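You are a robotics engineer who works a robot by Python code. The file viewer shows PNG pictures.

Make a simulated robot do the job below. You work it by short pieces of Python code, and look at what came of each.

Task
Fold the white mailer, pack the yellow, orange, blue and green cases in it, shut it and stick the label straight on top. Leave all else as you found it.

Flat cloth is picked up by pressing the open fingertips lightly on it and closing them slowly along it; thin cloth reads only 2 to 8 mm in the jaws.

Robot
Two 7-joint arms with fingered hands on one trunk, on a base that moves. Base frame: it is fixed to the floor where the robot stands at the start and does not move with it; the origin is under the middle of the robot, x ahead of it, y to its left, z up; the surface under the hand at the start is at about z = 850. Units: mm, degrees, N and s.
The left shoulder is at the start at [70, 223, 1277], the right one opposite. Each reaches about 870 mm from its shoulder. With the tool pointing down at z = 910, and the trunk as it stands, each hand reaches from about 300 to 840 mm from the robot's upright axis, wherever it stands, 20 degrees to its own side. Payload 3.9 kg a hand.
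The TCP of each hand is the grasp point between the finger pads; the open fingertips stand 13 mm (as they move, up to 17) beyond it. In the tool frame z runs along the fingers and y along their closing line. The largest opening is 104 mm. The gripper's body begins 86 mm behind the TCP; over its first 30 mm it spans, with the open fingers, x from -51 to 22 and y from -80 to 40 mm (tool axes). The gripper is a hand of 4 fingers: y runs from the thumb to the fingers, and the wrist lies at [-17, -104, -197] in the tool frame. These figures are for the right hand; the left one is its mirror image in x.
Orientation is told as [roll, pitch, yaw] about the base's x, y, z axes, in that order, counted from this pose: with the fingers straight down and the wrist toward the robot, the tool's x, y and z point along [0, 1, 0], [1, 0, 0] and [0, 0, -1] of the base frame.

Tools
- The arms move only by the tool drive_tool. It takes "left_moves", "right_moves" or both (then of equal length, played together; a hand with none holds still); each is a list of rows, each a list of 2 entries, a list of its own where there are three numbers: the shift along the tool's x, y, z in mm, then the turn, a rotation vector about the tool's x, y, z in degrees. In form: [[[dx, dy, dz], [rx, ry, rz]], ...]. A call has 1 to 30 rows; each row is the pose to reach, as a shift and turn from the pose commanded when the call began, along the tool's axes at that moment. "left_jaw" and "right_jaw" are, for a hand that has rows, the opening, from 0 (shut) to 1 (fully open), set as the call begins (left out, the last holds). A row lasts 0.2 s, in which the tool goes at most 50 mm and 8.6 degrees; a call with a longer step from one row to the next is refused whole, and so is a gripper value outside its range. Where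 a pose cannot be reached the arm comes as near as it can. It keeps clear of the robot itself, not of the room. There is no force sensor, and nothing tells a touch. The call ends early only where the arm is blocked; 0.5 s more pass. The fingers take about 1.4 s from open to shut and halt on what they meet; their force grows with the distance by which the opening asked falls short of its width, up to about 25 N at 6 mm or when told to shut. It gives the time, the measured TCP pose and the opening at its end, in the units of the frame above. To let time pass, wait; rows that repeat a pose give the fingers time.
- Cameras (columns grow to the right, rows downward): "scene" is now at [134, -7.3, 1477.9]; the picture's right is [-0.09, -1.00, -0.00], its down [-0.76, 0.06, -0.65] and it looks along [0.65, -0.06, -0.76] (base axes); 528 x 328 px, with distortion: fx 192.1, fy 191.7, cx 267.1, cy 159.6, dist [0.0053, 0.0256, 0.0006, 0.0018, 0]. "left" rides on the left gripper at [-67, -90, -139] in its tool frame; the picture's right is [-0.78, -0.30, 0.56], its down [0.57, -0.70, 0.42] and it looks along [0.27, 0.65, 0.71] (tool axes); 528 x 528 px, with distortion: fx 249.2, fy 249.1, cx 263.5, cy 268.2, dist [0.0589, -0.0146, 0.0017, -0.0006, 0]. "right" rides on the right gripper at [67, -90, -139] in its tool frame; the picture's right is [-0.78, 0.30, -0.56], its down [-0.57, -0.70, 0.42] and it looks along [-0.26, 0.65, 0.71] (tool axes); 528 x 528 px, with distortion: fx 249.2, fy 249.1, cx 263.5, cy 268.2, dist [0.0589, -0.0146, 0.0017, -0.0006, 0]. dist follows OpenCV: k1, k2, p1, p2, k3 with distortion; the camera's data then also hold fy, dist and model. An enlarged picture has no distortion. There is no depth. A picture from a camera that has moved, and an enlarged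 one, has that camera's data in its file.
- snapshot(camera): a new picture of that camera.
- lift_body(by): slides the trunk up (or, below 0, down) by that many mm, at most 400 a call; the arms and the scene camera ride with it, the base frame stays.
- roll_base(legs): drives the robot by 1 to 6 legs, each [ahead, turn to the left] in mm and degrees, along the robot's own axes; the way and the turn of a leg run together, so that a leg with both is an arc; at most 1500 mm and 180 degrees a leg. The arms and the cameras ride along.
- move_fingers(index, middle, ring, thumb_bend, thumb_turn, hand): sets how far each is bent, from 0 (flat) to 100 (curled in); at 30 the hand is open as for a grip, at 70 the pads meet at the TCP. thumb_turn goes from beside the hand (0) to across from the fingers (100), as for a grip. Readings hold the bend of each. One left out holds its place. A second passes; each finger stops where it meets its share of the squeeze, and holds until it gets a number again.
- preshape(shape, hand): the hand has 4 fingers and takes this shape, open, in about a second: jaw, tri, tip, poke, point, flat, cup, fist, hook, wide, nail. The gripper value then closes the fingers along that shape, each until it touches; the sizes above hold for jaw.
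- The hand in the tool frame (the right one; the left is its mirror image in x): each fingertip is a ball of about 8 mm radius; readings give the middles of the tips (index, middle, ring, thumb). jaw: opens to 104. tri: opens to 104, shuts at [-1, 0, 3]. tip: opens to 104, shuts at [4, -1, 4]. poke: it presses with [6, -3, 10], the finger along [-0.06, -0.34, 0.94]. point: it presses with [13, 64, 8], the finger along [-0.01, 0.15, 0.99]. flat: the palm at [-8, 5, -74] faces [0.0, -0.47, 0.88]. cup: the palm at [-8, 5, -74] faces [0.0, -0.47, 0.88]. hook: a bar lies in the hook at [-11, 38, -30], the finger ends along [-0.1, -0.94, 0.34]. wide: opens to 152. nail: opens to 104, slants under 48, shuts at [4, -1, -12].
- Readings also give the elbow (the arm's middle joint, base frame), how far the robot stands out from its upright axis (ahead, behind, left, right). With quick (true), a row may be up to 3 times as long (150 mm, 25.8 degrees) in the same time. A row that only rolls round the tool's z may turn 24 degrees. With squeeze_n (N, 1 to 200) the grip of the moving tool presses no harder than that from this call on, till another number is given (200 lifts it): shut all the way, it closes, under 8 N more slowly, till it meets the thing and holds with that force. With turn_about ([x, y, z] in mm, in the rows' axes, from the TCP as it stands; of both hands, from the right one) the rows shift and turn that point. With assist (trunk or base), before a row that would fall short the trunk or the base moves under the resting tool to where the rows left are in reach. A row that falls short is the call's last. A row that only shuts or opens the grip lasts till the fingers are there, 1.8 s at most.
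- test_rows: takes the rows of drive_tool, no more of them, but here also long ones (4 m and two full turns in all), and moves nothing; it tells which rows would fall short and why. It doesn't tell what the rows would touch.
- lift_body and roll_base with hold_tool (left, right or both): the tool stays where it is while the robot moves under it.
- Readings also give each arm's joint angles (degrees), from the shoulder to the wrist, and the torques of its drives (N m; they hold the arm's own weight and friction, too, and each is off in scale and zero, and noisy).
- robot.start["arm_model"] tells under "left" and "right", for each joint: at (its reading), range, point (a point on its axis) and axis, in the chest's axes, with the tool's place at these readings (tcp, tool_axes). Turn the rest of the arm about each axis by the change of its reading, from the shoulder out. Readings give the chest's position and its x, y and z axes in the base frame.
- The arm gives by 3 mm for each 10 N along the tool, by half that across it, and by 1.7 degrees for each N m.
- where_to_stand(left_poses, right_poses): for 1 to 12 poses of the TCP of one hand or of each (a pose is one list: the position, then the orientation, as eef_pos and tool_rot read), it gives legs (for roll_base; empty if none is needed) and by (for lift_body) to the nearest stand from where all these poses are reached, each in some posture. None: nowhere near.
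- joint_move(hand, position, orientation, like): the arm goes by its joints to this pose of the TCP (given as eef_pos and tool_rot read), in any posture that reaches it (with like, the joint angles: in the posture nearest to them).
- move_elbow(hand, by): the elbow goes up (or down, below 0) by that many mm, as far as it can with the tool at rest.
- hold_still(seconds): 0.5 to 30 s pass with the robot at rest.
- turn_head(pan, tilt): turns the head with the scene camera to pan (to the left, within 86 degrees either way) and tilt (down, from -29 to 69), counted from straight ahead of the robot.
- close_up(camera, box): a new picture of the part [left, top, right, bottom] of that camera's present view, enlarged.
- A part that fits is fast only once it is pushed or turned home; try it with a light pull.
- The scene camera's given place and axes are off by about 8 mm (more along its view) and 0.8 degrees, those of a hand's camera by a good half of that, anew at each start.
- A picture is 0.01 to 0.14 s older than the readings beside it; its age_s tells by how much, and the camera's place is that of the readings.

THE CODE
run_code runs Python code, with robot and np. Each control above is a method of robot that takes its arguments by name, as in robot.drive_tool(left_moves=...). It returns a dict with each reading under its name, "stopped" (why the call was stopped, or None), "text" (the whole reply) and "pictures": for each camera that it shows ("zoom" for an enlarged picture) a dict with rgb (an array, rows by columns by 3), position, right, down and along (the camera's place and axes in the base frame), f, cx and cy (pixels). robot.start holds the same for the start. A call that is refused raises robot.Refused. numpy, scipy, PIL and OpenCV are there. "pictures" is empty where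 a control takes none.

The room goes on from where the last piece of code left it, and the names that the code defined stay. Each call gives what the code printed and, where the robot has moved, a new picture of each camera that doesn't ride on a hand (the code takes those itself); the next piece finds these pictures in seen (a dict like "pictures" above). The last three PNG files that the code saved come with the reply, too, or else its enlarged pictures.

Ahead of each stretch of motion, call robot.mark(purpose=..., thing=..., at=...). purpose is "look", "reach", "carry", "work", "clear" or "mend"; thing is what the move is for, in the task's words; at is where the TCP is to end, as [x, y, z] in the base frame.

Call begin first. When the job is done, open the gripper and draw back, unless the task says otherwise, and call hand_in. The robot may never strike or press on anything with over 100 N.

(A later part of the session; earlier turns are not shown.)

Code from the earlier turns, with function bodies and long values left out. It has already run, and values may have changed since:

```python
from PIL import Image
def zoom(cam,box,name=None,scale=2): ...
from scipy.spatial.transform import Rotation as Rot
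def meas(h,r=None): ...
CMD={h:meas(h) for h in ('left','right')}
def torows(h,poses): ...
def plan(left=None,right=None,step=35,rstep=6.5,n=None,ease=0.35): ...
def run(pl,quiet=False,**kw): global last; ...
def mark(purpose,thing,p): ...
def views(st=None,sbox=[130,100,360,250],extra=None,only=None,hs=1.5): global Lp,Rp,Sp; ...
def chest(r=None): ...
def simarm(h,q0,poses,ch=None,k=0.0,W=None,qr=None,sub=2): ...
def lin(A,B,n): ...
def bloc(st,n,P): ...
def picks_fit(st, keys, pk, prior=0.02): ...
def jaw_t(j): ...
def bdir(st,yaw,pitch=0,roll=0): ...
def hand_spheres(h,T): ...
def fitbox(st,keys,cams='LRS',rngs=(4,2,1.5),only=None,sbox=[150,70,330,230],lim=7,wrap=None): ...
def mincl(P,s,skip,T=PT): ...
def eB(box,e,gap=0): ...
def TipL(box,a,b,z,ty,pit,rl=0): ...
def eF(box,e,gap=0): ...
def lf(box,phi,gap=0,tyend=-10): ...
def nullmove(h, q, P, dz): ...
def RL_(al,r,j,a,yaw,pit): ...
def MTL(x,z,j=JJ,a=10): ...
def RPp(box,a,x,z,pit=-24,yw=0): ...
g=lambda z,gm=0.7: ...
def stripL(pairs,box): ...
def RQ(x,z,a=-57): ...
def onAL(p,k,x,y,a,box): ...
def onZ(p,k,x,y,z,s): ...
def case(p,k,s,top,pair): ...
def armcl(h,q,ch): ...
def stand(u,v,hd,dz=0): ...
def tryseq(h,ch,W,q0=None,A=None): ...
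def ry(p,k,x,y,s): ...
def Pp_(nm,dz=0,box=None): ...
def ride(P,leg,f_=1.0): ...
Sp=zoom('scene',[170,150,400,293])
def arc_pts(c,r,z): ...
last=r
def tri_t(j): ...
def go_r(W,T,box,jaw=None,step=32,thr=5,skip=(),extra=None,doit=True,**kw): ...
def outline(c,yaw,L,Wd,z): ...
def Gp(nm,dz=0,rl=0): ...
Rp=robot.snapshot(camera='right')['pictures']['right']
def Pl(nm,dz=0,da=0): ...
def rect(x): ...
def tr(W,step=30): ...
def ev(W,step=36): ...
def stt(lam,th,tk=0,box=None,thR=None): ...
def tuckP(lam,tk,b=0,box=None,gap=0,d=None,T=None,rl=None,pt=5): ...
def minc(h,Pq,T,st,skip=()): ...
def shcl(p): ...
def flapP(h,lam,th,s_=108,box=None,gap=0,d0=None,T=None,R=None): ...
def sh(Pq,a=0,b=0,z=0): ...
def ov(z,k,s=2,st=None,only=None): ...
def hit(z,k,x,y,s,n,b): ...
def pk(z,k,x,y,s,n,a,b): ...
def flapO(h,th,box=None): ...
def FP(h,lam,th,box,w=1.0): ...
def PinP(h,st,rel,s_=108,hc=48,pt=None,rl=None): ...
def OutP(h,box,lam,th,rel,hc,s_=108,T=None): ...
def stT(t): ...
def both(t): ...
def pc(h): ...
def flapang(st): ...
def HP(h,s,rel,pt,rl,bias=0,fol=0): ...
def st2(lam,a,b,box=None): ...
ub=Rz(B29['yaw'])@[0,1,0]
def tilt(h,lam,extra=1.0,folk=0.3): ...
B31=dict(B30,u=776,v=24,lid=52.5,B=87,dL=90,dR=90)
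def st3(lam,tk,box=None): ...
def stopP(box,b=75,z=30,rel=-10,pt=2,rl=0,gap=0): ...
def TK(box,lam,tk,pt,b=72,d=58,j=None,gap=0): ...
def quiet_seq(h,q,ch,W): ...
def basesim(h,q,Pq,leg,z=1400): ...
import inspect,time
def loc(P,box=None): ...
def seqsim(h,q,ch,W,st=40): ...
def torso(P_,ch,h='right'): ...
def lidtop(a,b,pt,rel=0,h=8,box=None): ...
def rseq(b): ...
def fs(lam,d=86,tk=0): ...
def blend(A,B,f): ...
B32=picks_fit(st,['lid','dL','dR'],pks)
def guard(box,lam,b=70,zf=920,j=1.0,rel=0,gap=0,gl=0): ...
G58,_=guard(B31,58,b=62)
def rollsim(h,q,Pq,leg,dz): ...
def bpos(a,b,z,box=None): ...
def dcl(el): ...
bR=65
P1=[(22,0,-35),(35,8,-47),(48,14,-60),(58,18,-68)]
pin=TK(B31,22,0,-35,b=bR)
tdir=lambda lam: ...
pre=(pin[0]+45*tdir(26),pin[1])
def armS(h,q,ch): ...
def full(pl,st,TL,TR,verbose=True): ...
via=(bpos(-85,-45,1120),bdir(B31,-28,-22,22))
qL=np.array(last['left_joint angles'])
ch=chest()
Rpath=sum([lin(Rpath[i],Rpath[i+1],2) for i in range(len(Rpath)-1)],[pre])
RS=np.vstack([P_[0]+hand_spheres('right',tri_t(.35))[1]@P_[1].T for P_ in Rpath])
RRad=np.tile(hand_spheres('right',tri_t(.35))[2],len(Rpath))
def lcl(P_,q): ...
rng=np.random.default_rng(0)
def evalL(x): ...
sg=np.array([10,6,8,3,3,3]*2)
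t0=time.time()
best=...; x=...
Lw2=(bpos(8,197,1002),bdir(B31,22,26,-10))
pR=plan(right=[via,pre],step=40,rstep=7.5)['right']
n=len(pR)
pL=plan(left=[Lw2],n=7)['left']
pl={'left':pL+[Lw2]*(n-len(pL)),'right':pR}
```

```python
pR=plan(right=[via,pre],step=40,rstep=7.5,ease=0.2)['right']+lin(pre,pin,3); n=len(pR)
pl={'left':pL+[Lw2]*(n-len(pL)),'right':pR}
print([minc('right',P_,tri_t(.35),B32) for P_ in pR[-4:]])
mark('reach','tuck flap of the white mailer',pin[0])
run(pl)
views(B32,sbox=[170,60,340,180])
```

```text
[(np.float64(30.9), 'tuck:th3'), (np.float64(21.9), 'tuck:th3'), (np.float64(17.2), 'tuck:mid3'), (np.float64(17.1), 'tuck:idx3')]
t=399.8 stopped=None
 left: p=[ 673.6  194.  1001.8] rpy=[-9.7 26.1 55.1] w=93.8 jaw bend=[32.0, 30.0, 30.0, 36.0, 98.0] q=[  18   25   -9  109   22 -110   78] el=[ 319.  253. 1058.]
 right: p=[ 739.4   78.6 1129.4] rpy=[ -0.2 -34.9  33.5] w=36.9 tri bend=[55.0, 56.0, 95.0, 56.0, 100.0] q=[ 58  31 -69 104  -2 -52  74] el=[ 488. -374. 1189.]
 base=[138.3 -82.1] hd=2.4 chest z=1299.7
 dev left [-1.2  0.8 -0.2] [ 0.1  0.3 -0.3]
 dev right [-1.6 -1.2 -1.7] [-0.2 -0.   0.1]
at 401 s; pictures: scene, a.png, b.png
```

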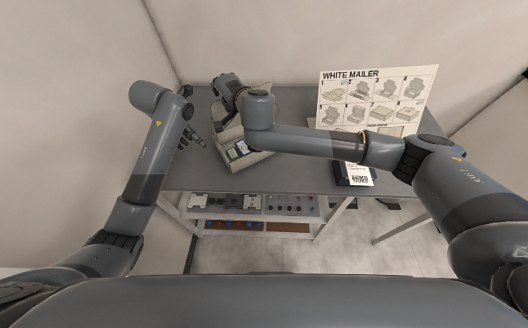

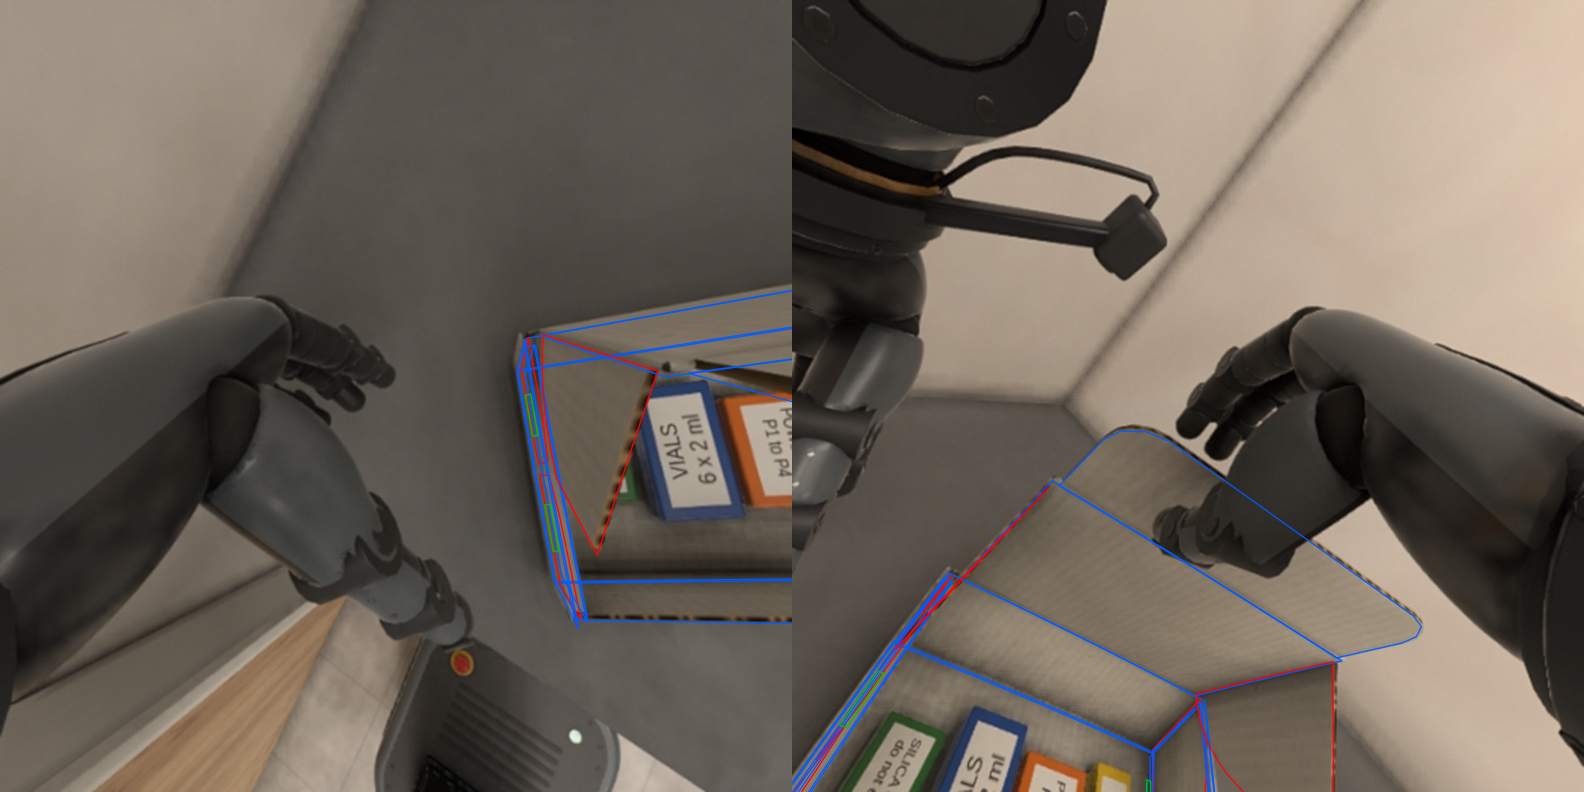

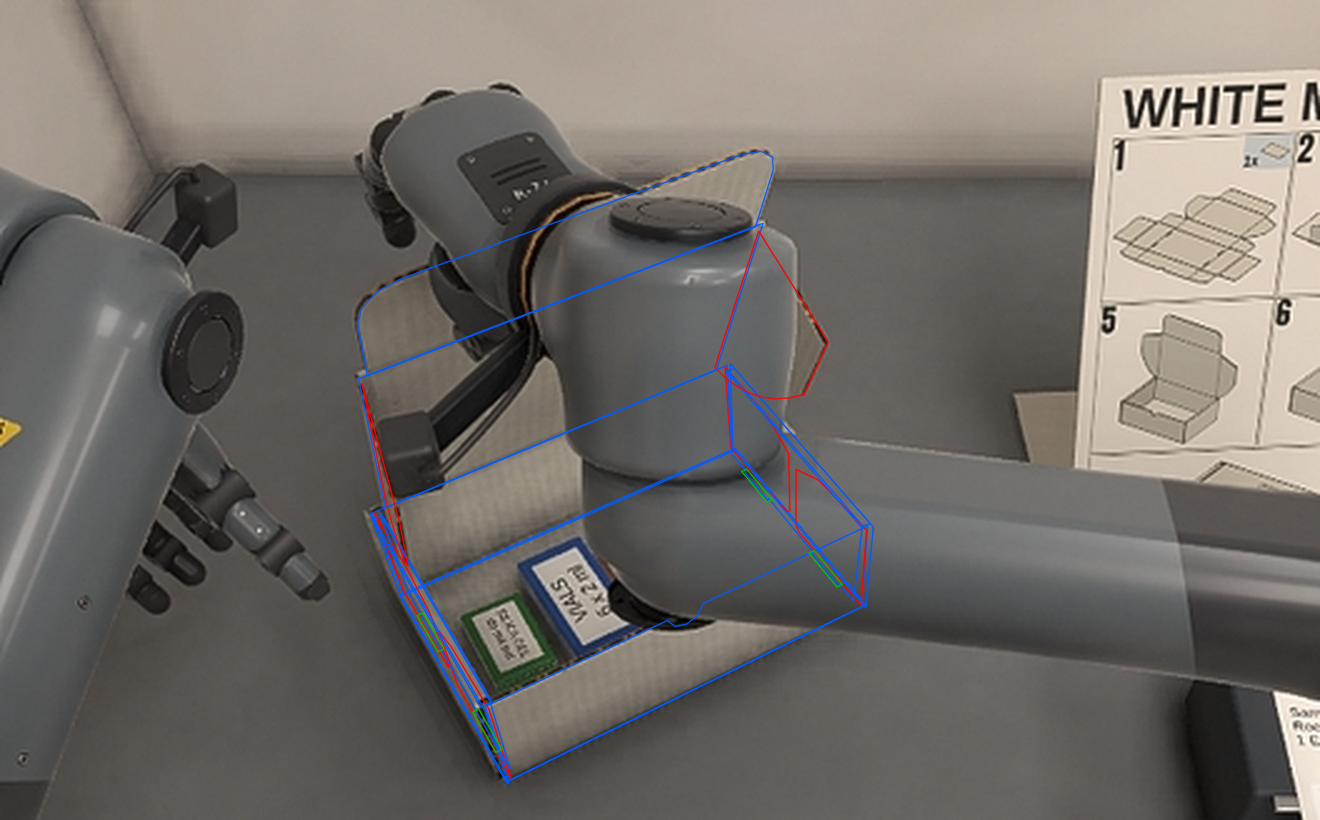

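```python
mark('work','lid of the white mailer',TK(B31,58,18,-68,b=bR)[0])
run({'right':[pin]},right_jaw=0.0,squeeze_n=15,quiet=True); print(last['right_gripper_width'],last['right_bend'],last['right_fingertips'])
def arc(keys,n):
    K=np.array(keys,float); s=np.linspace(0,len(K)-1,n+1)[1:]; return np.array([np.interp(s,np.arange(len(K)),K[:,i]) for i in range(K.shape[1])]).T
A1=[(23.5,1.5,-36.5),(26,4,-39),(30,7,-43),(35,10,-48),(40,12,-52)]
pl={'right':[TK(B31,l,t,p,b=bR) for l,t,p in A1]}
if last['right_gripper_width']<8: run(pl)
views(fs(40,86,12),sbox=[170,60,340,180])
```

```text
dev right [-1.4 -1.1 -1.7] [-0.2 -0.   0.1]
0.1 [70.0, 71.0, 97.0, 69.0, 100.0] [[6.8, 4.9, 4.6], [-11.2, 5.1, 3.5], [-29.5, -7.1, -56.0], [-1.0, -9.3, 2.9]]
t=405.7 stopped=None
 left: p=[ 673.4  194.1 1001.7] rpy=[-9.7 26.1 55.1] w=93.8 jaw bend=[32.0, 30.0, 30.0, 36.0, 98.0] q=[  18   25   -9  109   22 -110   78] el=[ 319.  253. 1058.]
 right: p=[ 683.8   43.2 1091.4] rpy=[ -0.5 -52.9  33.9] w=0.1 tri bend=[68.0, 71.0, 100.0, 70.0, 100.0] q=[ 36  35 -68 107 -48 -43  95] el=[ 409. -421. 1108.]
 base=[138.4 -82.1] hd=2.4 chest z=1299.8
 dev right [-1.3  0.1  4.9] [ 0.2 -0.9  0.3]
at 407 s; pictures: scene, a.png, b.png
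```

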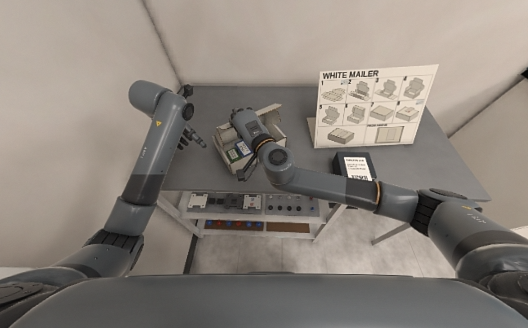

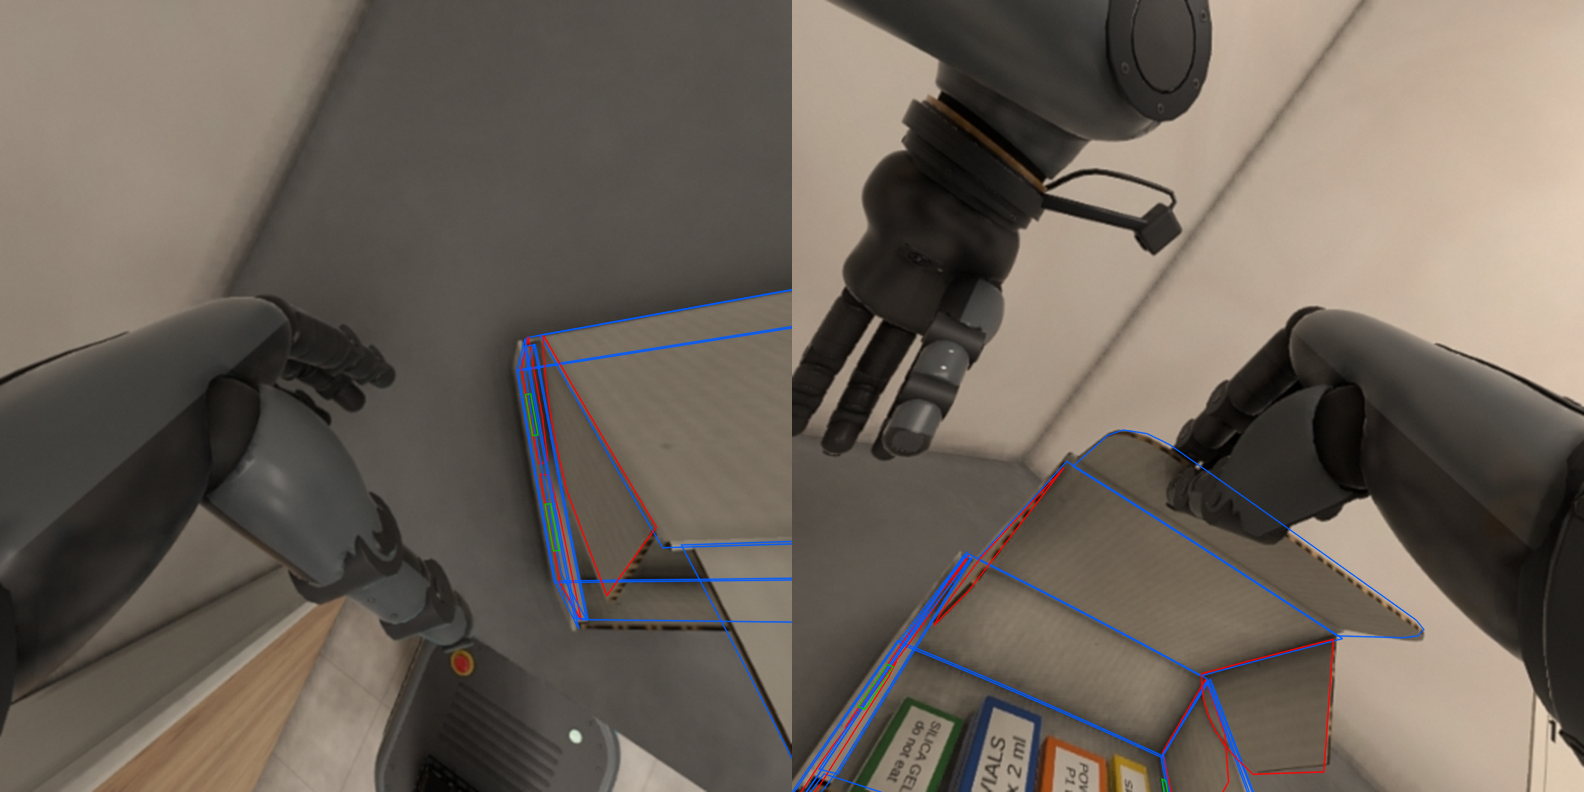

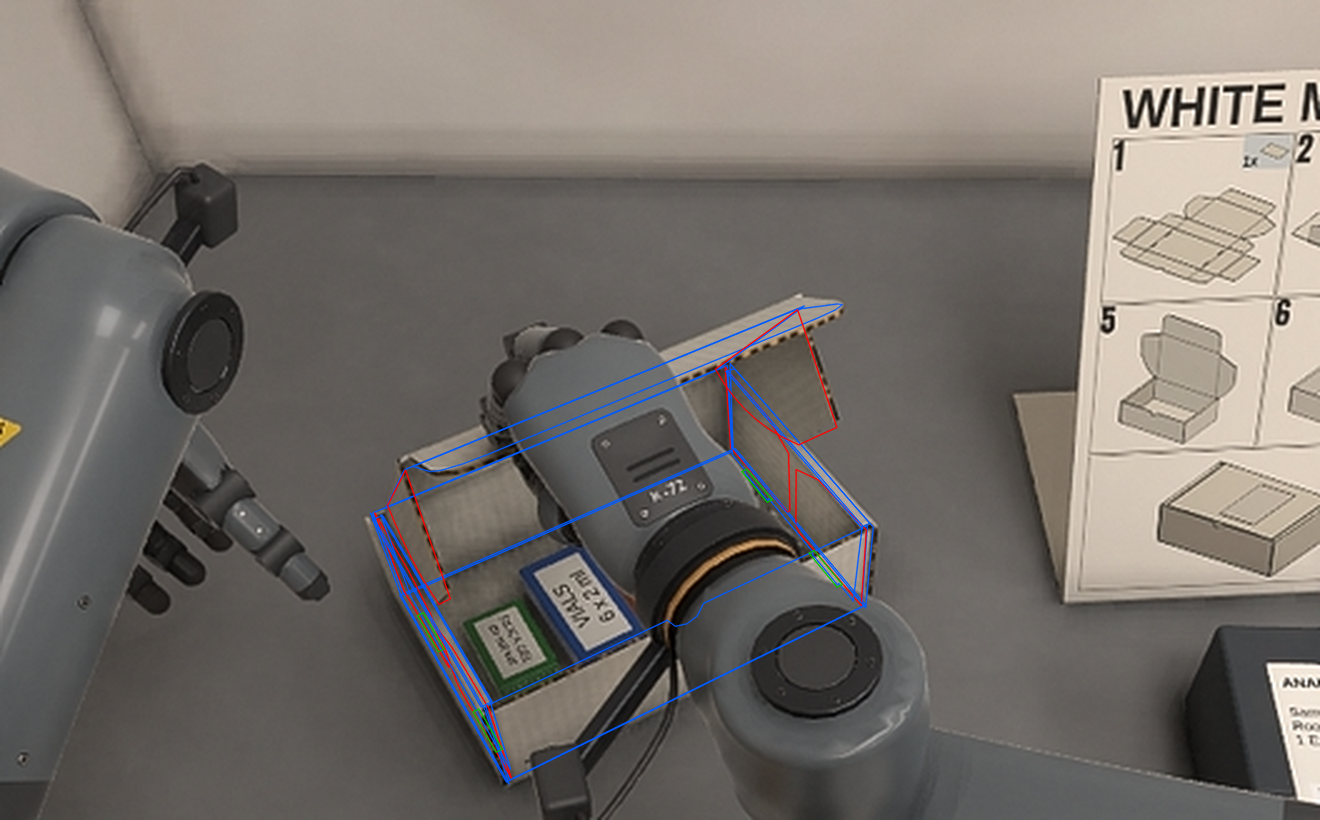

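```python
zr=zoom('right',[170,260,330,380]); zl=zoom('left',[330,200,528,440])
st=fs(40,86,12)
pks=[pk(Lp,'L',668,547,1.5,'lid',310.5,113),pk(Lp,'L',612,599,1.5,'dL',282.2,177.9),pk(Lp,'L',583,627,1.5,'F',-154.2,121),
     pk(Rp,'R',1071-792,455,1.5,'lid',310.5,113),pk(Rp,'R',1338-792,636,1.5,'lid',310.5,-113),pk(Rp,'R',1329-792,765,1.5,'dR',282.2,-177.9),
     pk(Sp,'S',839,420,2.5,'dR',282.2,-177.9),pk(Sp,'S',799,296,2.5,'lid',310.5,-113),pk(Sp,'S',401,459,2.5,'lid',310.5,113),pk(Sp,'S',508,783,2.5,'base',-80.5,123.3),pk(Sp,'S',866,603,2.5,'base',-80.5,-123.3)]
B33=picks_fit(st,['u','v','yaw','lid','dL','dR','B'],pks,prior=0.1)
Image.fromarray(np.hstack([ov(zl,'L',1.5,B33)[:594],ov(zr,'R',1.5,B33)[:594]])).save('a.png')
print(last['right_joint torques'])
```

```text
{'u': 775.1, 'v': 23.2, 'yaw': 33.8, 'lid': 41.1, 'dL': 86.3, 'dR': 84.4, 'B': 87.1} [0.8 0.4 1.5 0.7 4.2 0.7 1.2 1.  1.7 0.7 0.7]
[7.04, 2.77, 3.54, 3.28, 0.53, 0.28, 0.11]
at 410 s; pictures: a.png
```

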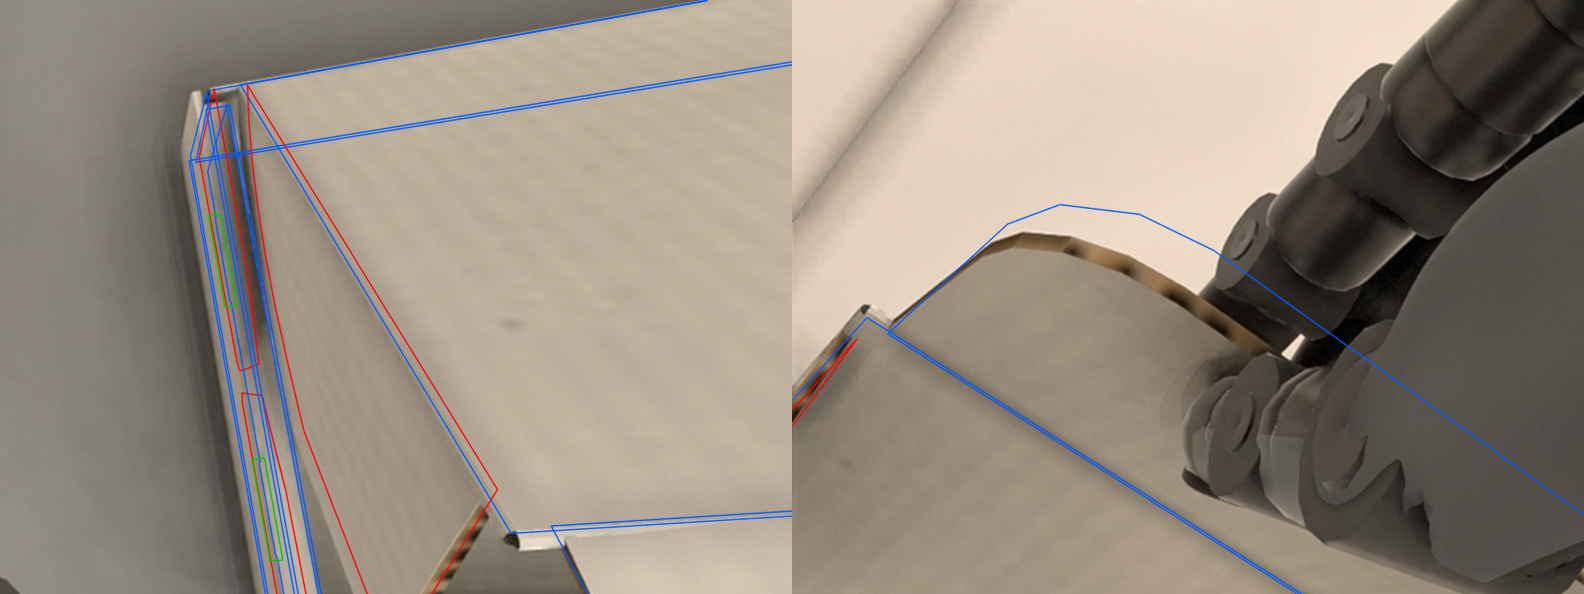

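```python
pks2=[pk(zr,'R',1022-792,240,1.5,'tuck',376.5,97),pk(Rp,'R',1420-792,636,1.5,'tuck',376.5,-97)]
B33=picks_fit(B33,['tuck'],pks2)
B33=fitbox(B33,['u','v','yaw','lid','tuck','B'],sbox=[200,90,300,180],only=['lid','tuck','F','B'],rngs=(2.5,1.5),lim=4)
def onP(h,st,n):
    p,R=meas(h); return np.array([bloc(st,n,p+R@np.array(t)) for t in last[h+'_fingertips']]).round(1)
print(onP('right',B33,'tuck'))
Image.fromarray(np.hstack([ov(Lp,'L',1.5,B33),ov(Rp,'R',1.5,B33)])).save('a.png')
```

```text
{'tuck': 21.8} [12.1  1.6]
{'u': 775.1, 'v': 22.6, 'yaw': 33.1, 'lid': 41.1, 'tuck': 19.2, 'B': 86.9} [6, 0, 12] 0.06
[[[368.9  72.5 -10.1]]

 [[370.3  55.3  -9.3]]

 [[437.7  36.9  -4.5]]

 [[371.2  65.8   5.3]]]
at 416 s; pictures: a.png
```

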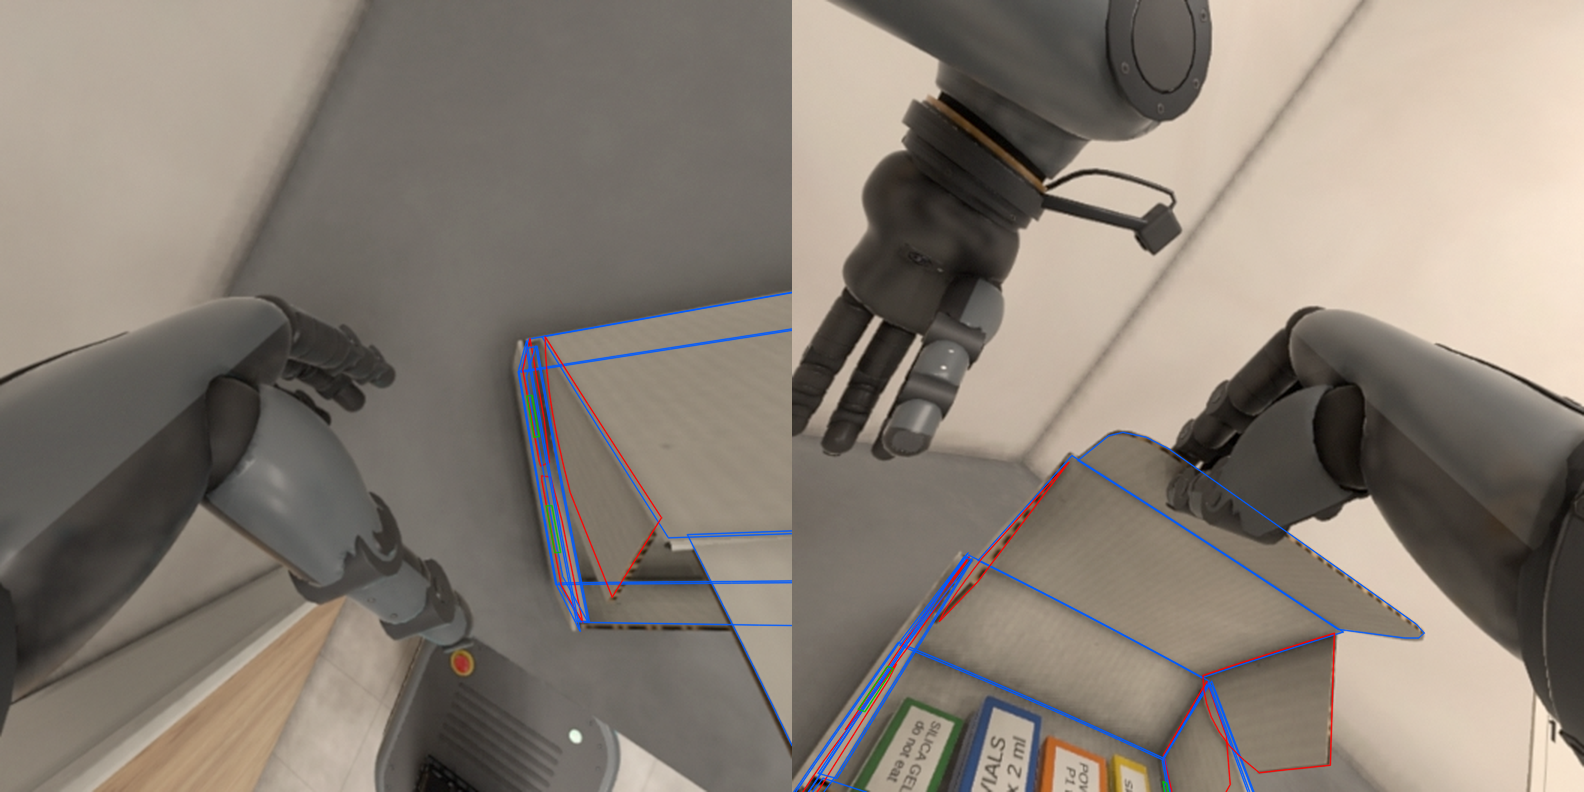

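```python
B33.update(u=775.2,v=23.0,yaw=33.5,B=87)
c=loc(CMD['right'][0]); print(c.round(1),loc(TK(B33,39,18,-52,b=bR,d=60)[0]).round(1))
A2=[(42,19,-55.5),(46,21,-60),(50,24,-65),(54,27,-70),(57,29,-74),(58.5,30,-76)]
pR=[TK(B33,l,t,p,b=bR,d=59) for l,t,p in A2]
G,_=guard(B33,57,b=62); Gp=sh(G,14,8,14)
pL=[CMD['left']]*2+plan(left=[(bpos(45,150,1000),bdir(B31,12,32,-5)),Gp],step=35,rstep=7)['left']
n=len(pL); pl={'left':pL,'right':pR+[pR[-1]]*(n-len(pR))}
sts=[fs(l-1.5,86,t) for l,t,p in A2]+[fs(57,86,30)]*(n-len(A2))
full(pl,sts,jaw_t(1),tri_t(0))
print(robot.test_rows(left_moves=torows('left',pl['left']),right_moves=torows('right',pl['right']))['text'][:100])
```

```text
[ -65.6   65.8 1086.5] [ -69.5   65.1 1085.2]
 0 LR th3-idx3:104 | l dL:th3:53 tb110 q[18, 24, -9, 109, 22, -110, 78] e0 | r tuck:idx3:-8 tb196 q[32, 35, -67, 105, -58, -40, 102] e0 door52
 1 LR th3-idx3:102 | l dL:th3:54 tb110 q[18, 24, -9, 109, 22, -110, 78] e0 | r tuck:mid3:-7 tb170 q[28, 35, -66, 102, -73, -39, 112] e0 door52
 2 LR th3-idx3:100 | l lid:th3:44 tb108 q[23, 25, -9, 103, 24, -110, 75] e0 | r tuck:mid3:-7 tb141 q[26, 35, -66, 99, -87, -41, 125] e0 door60
 3 LR th3-idx3:101 | l lid:th3:34 tb106 q[29, 25, -11, 95, 28, -109, 70] e0 | r tuck:mid3:-7 tb113 q[26, 34, -68, 94, -97, -47, 135] e0 door76
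 4 LR th3-idx3:105 | l lid:th3:32 tb103 q[35, 24, -13, 86, 31, -108, 66] e0 | r tuck:mid3:-7 tb91 q[26, 33, -70, 90, -103, -52, 141] e0 door99
 5 LR th3-idx3:105 | l oL:mid3:24 tb95 q[42, 23, -16, 76, 33, -106, 61] e0 | r tuck:mid3:-7 tb81 q[27, 33, -71, 87, -106, -55, 144] e0 door125
 6 LR th3-idx3:104 | l lid:mid3:16 tb83 q[48, 21, -20, 66, 34, -103, 57] e0 | r tuck:mid3:-7 tb81 q[27, 33, -71, 87, -105, -55, 144] e0 door154
 7 LR th3-idx3:104 | l B:mid3:12 tb72 q[53, 18, -23, 55, 36, -99, 53] e0 | r tuck:mid3:-7 tb81 q[27, 33, -71, 87, -105, -55, 144] e0 door181
every row is in reach
left fingertips at the last pose, as now bent (base frame): [[833.0, -124.0, 9
at 418 s; pictures: scene
```

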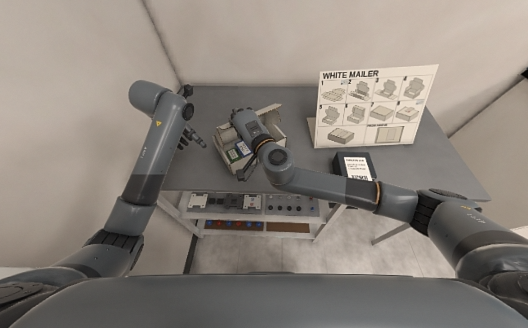

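```python
mark('work','lid of the white mailer',pR[-1][0])
run(pl,left_jaw=1.0)
print(last['left_fingertips'],last['right_fingertips'])
st=dict(B33,lid=60,tuck=30,dL=87,dR=87)
views(st,sbox=[180,80,320,180])
```

```text
t=420.3 stopped=None
 left: p=[785.9 114.8 972.6] rpy=[ 0.1 37.4 33.6] w=93.8 jaw bend=[32.0, 30.0, 30.0, 36.0, 98.0] q=[ 53  18 -22  55  36 -99  53] el=[ 459.  187. 1161.]
 right: p=[ 643.6   13.7 1011.6] rpy=[  0.6 -76.   32.7] w=0.1 tri bend=[69.0, 70.0, 100.0, 69.0, 100.0] q=[  28   33  -74   87 -103  -57  143] el=[ 374. -422. 1080.]
 base=[138.3 -82.1] hd=2.4 chest z=1300.5
 dev left [-1.4 -1.1  0.4] [-0.   0.2  0. ]
 dev right [-1.8 -2.3 -0.9] [ 0.1  0.1 -0.2]
[[-11.4, 58.6, 2.0], [12.0, 60.2, 4.4], [34.5, 60.5, 1.3], [0.5, -60.6, 2.0]] [[6.9, 5.1, 5.0], [-11.4, 5.8, 4.4], [-29.7, -4.4, -64.3], [0.4, -9.2, 2.5]]
at 422 s; pictures: scene, a.png, b.png
```

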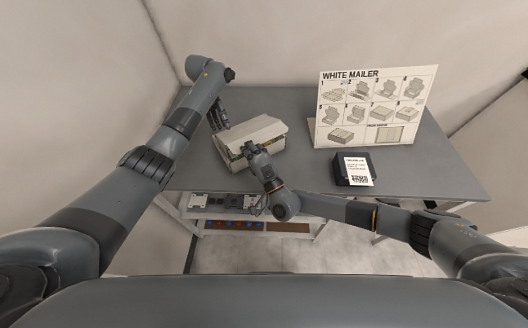

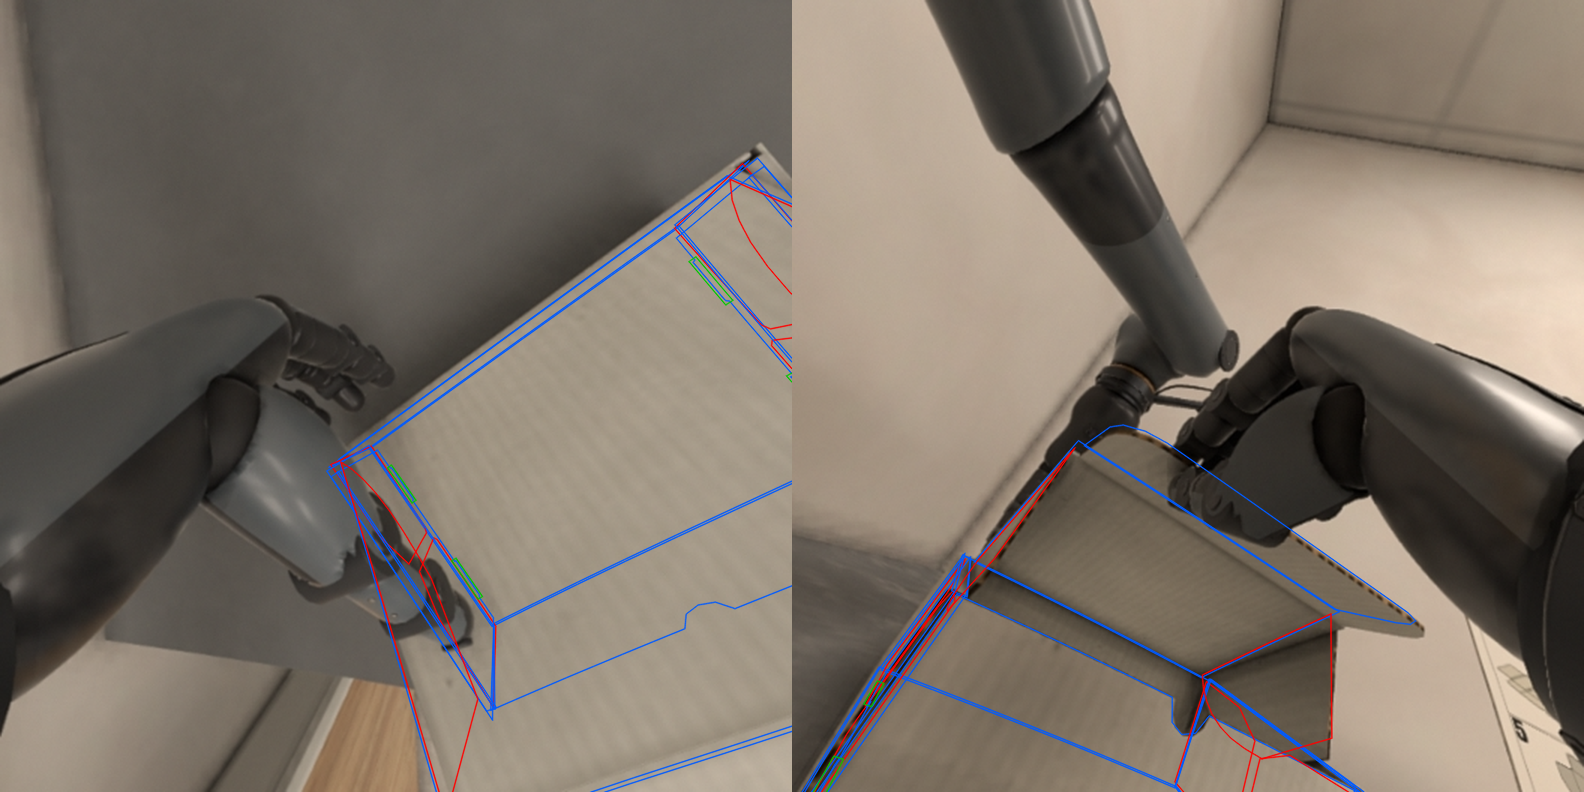

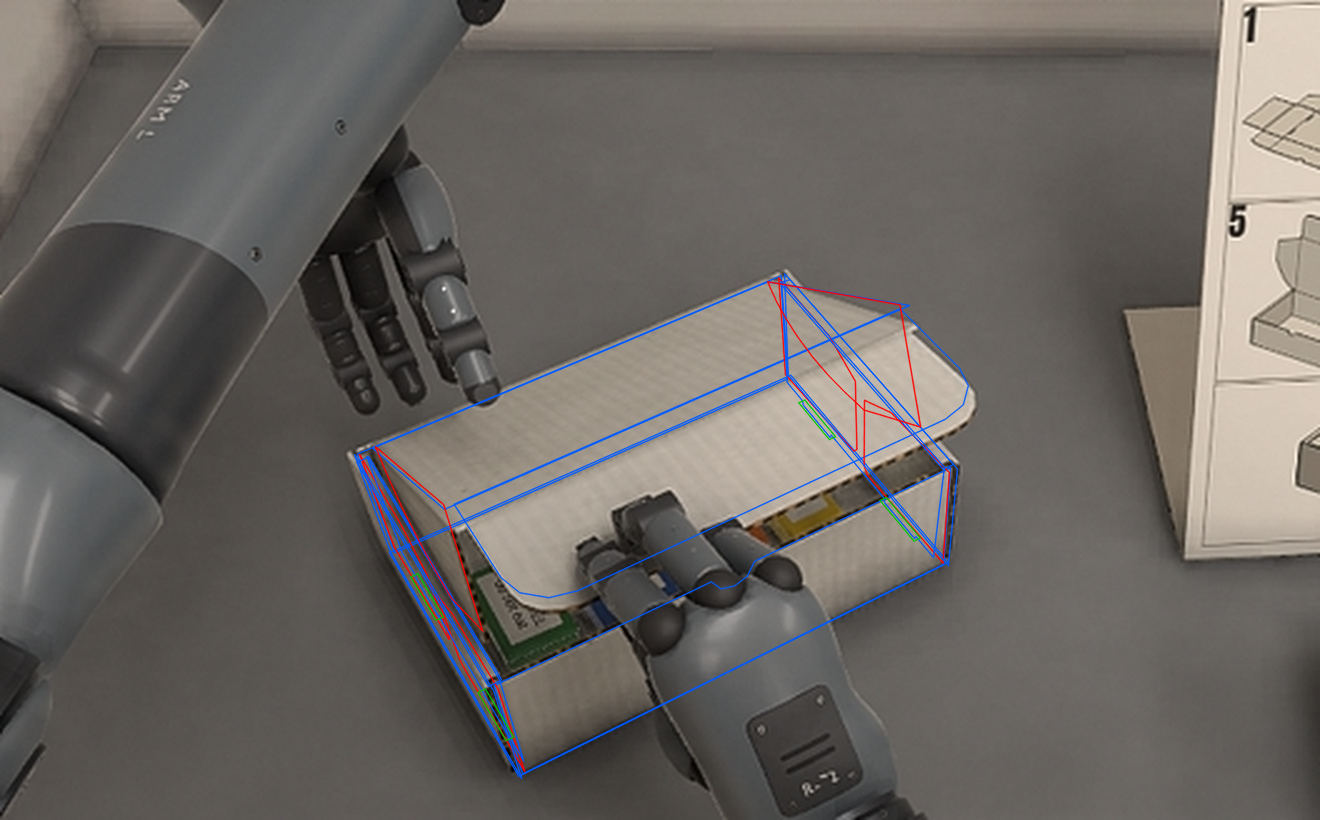

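```python
zs=zoom('scene',[210,108,290,178]); zr=zoom('right',[80,260,440,528]); zl=zoom('left',[200,80,528,528])
Image.fromarray(ov(zs,'S',2.5)).save('b.png'); Image.fromarray(ov(zr,'R',2.5)).save('a.png'); Image.fromarray(ov(zl,'L',2)).save('c.png')
print(zs['rgb'].shape,zr['rgb'].shape,zl['rgb'].shape)
```

```text
(328, 528, 3) (528, 528, 3) (528, 528, 3)
at 425 s; pictures: b.png, a.png, c.png
```

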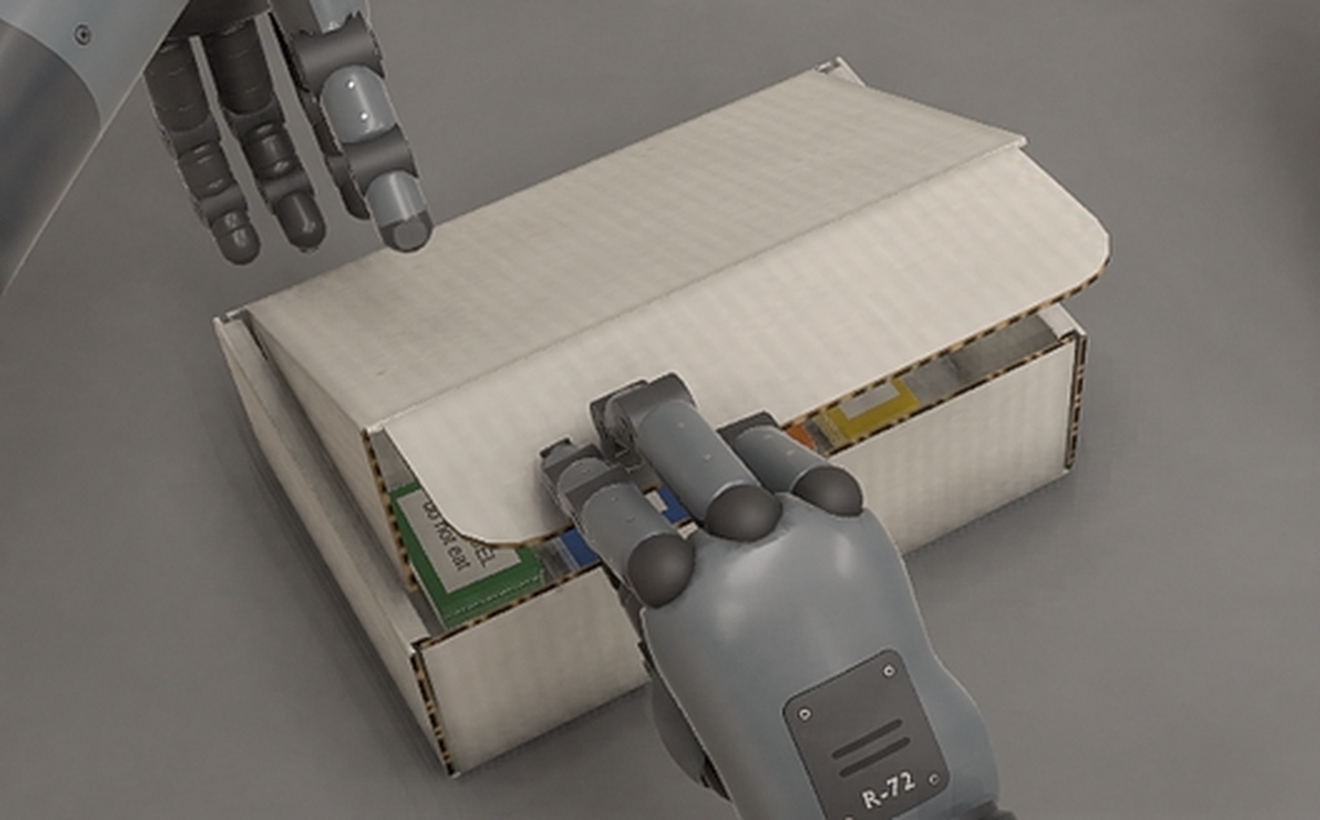

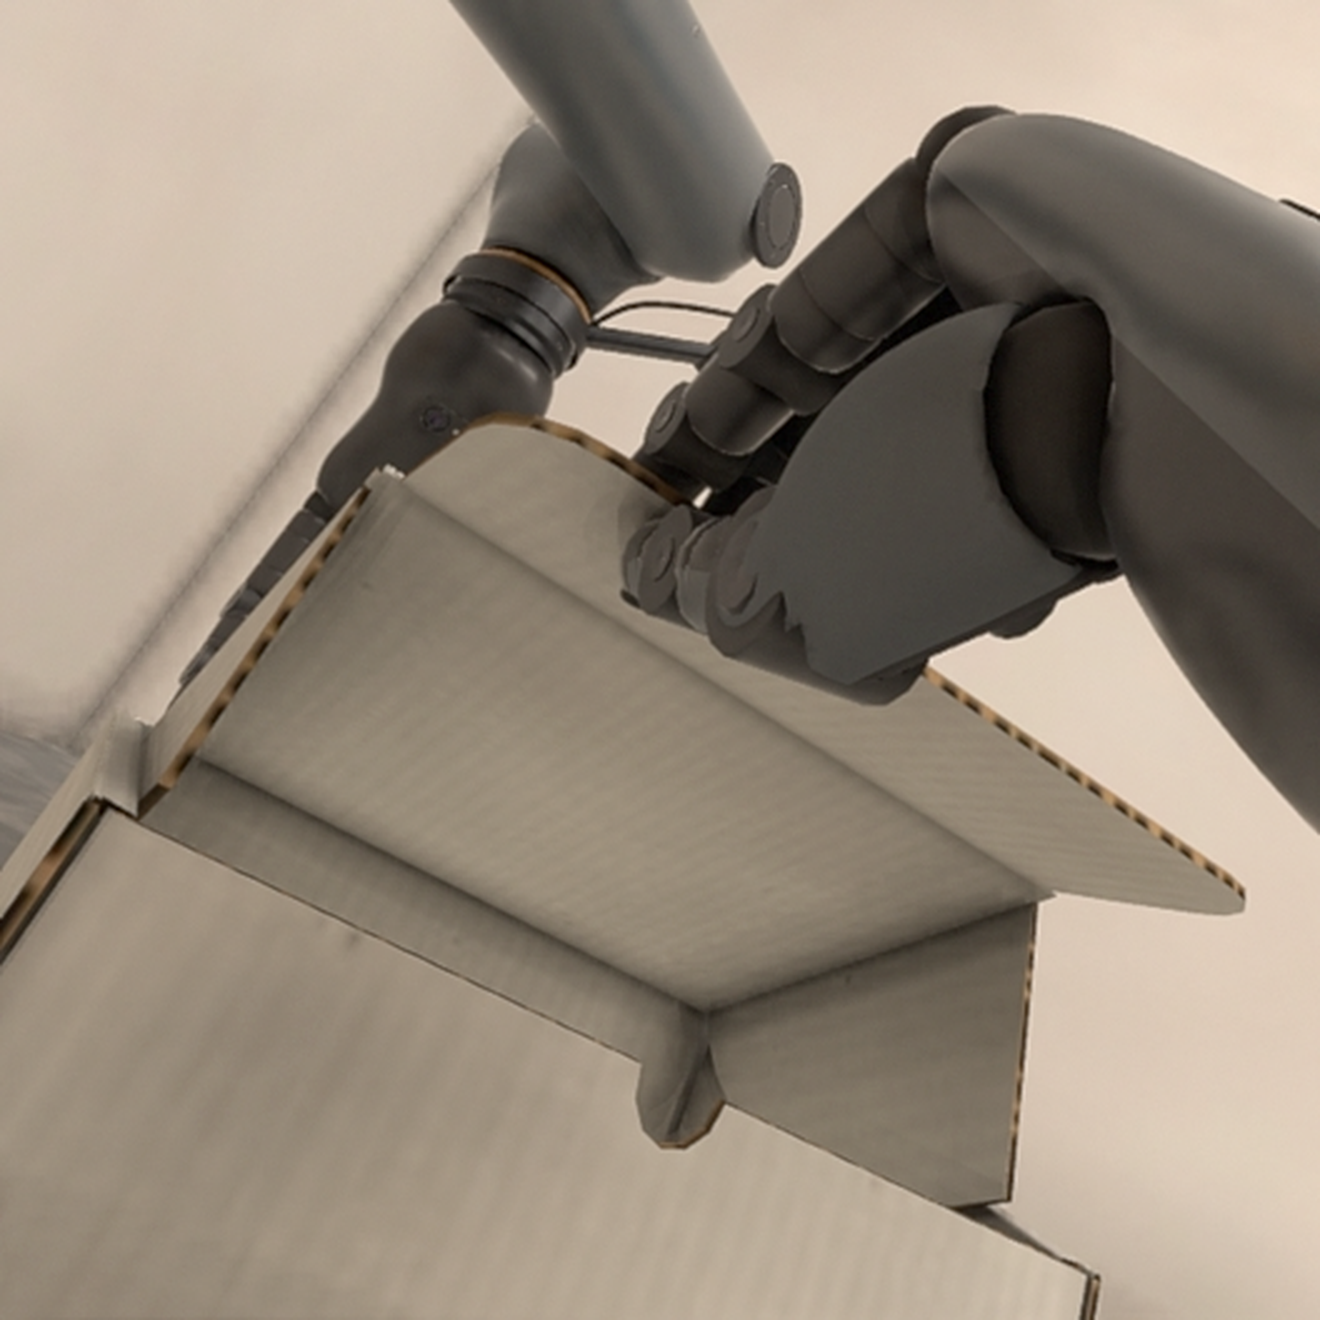

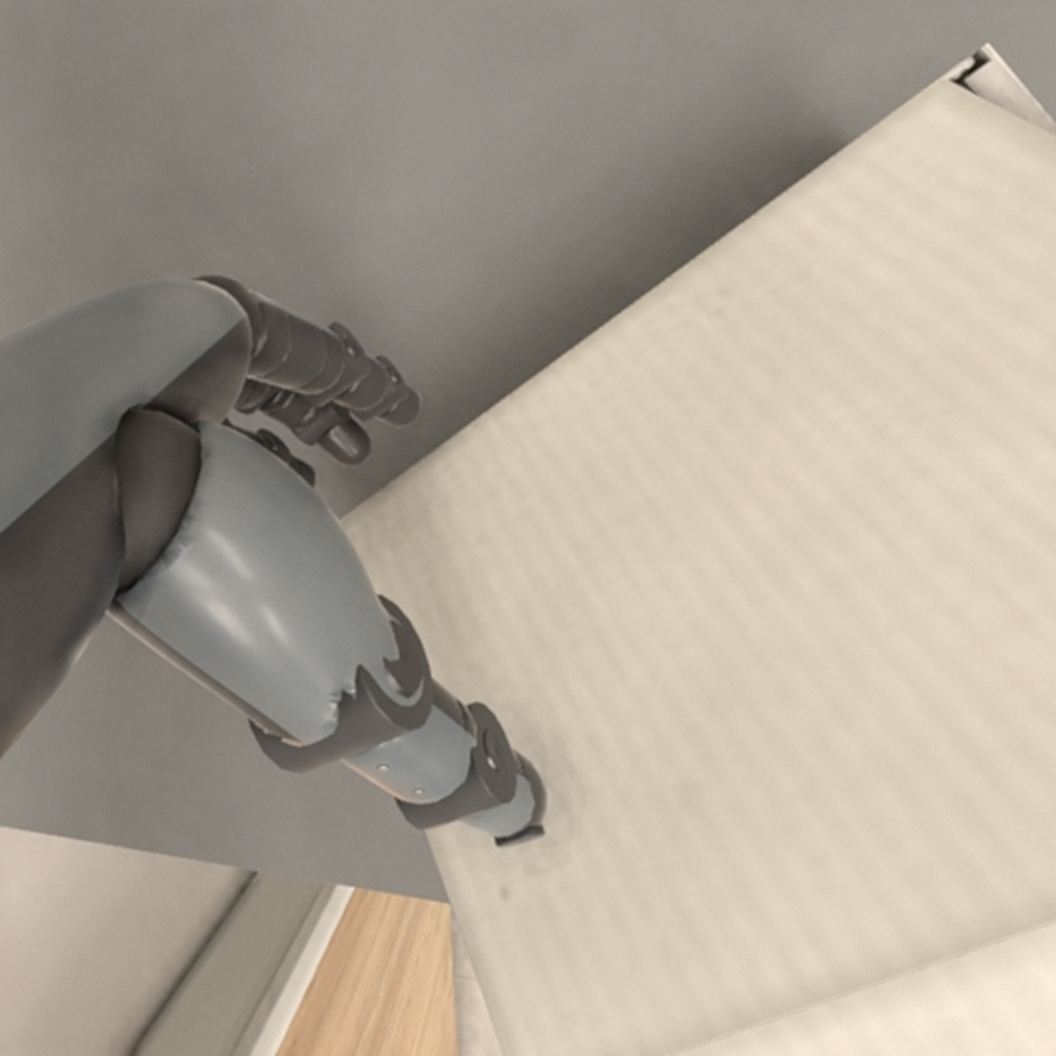

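```python
pks=[pk(zs,'S',385,420,2.5,'lid',310.5,108.5),pk(zs,'S',1024,141,2.5,'lid',310.5,-113),pk(zs,'S',248,308,2.5,'lid',153.5,113),pk(zs,'S',820,71,2.5,'lid',153.5,-113),
 pk(zs,'S',424,646,2.5,'F',-154.2,121),pk(zs,'S',1075,333,2.5,'F',-154.2,-121),pk(zs,'S',453,774,2.5,'base',-80.5,123.3),pk(zs,'S',1070,470,2.5,'base',-80.5,-123.3),
 pk(zs,'S',1109,255,2.5,'tuck',376.5,-97),pk(zs,'S',490,540,2.5,'tuck',376.5,97),
 pk(zr,'R',395,472,2.5,'lid',310.5,109),pk(zr,'R',1052,894,2.5,'lid',310.5,-110),pk(zr,'R',1008,1199,2.5,'dR',282.2,-177.9),pk(zr,'R',106,809,2.5,'F',-154.2,121),pk(zr,'R',1090,1272,2.5,'F',-154.2,-121),
 pk(zr,'R',640,1061,2.5,'F',-154.2,11.5),pk(zr,'R',724,1103,2.5,'F',-154.2,-11.5),pk(zr,'R',1244,903,2.5,'tuck',376.5,-97),pk(zr,'R',497,417,2.5,'tuck',376.5,97),
 pk(zl,'L',948,80,2,'lid',153.5,-113)]
B34=picks_fit(dict(B33,lid=64,tuck=22,dL=87,dR=87),['u','v','yaw','lid','tuck','B','dR'],pks,prior=0.05)
print('lam',B34['lid']+B34['B']-90); print(onP('right',B34,'tuck').reshape(-1,3)); print(onP('left',B34,'lid').reshape(-1,3)); print(onP('left',B34,'B').reshape(-1,3))
Image.fromarray(ov(zs,'S',2.5,B34)).save('b.png'); Image.fromarray(np.hstack([ov(zl,'L',1.5,B34),ov(zr,'R',1.5,B34)])).save('a.png')
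```

```text
{'u': 776.9, 'v': 22.5, 'yaw': 33.0, 'lid': 64.1, 'tuck': 21.6, 'B': 86.9, 'dR': 88.2} [ 1.3  0.7  1.7  1.1  1.   1.7  1.2  1.4  4.9  5.3  2.5  2.   0.1  1.4  1.7  1.2  0.3  1.  11.8  1.4]
lam 61.03971646995632
[[367.   71.3  -3.8]
 [367.4  53.2  -4.5]
 [435.8  34.8  -2.3]
 [371.   64.9   9.9]]
[[141.2  60.7 -15.8]
 [140.2  83.8 -13.1]
 [139.7 106.  -16. ]
 [257.7  71.5 -33. ]]
[[161.6  60.7 -18.4]
 [158.8  83.8 -18.1]
 [161.2 106.  -19.9]
 [228.   71.5  78.9]]
at 425 s; pictures: b.png, a.png
```

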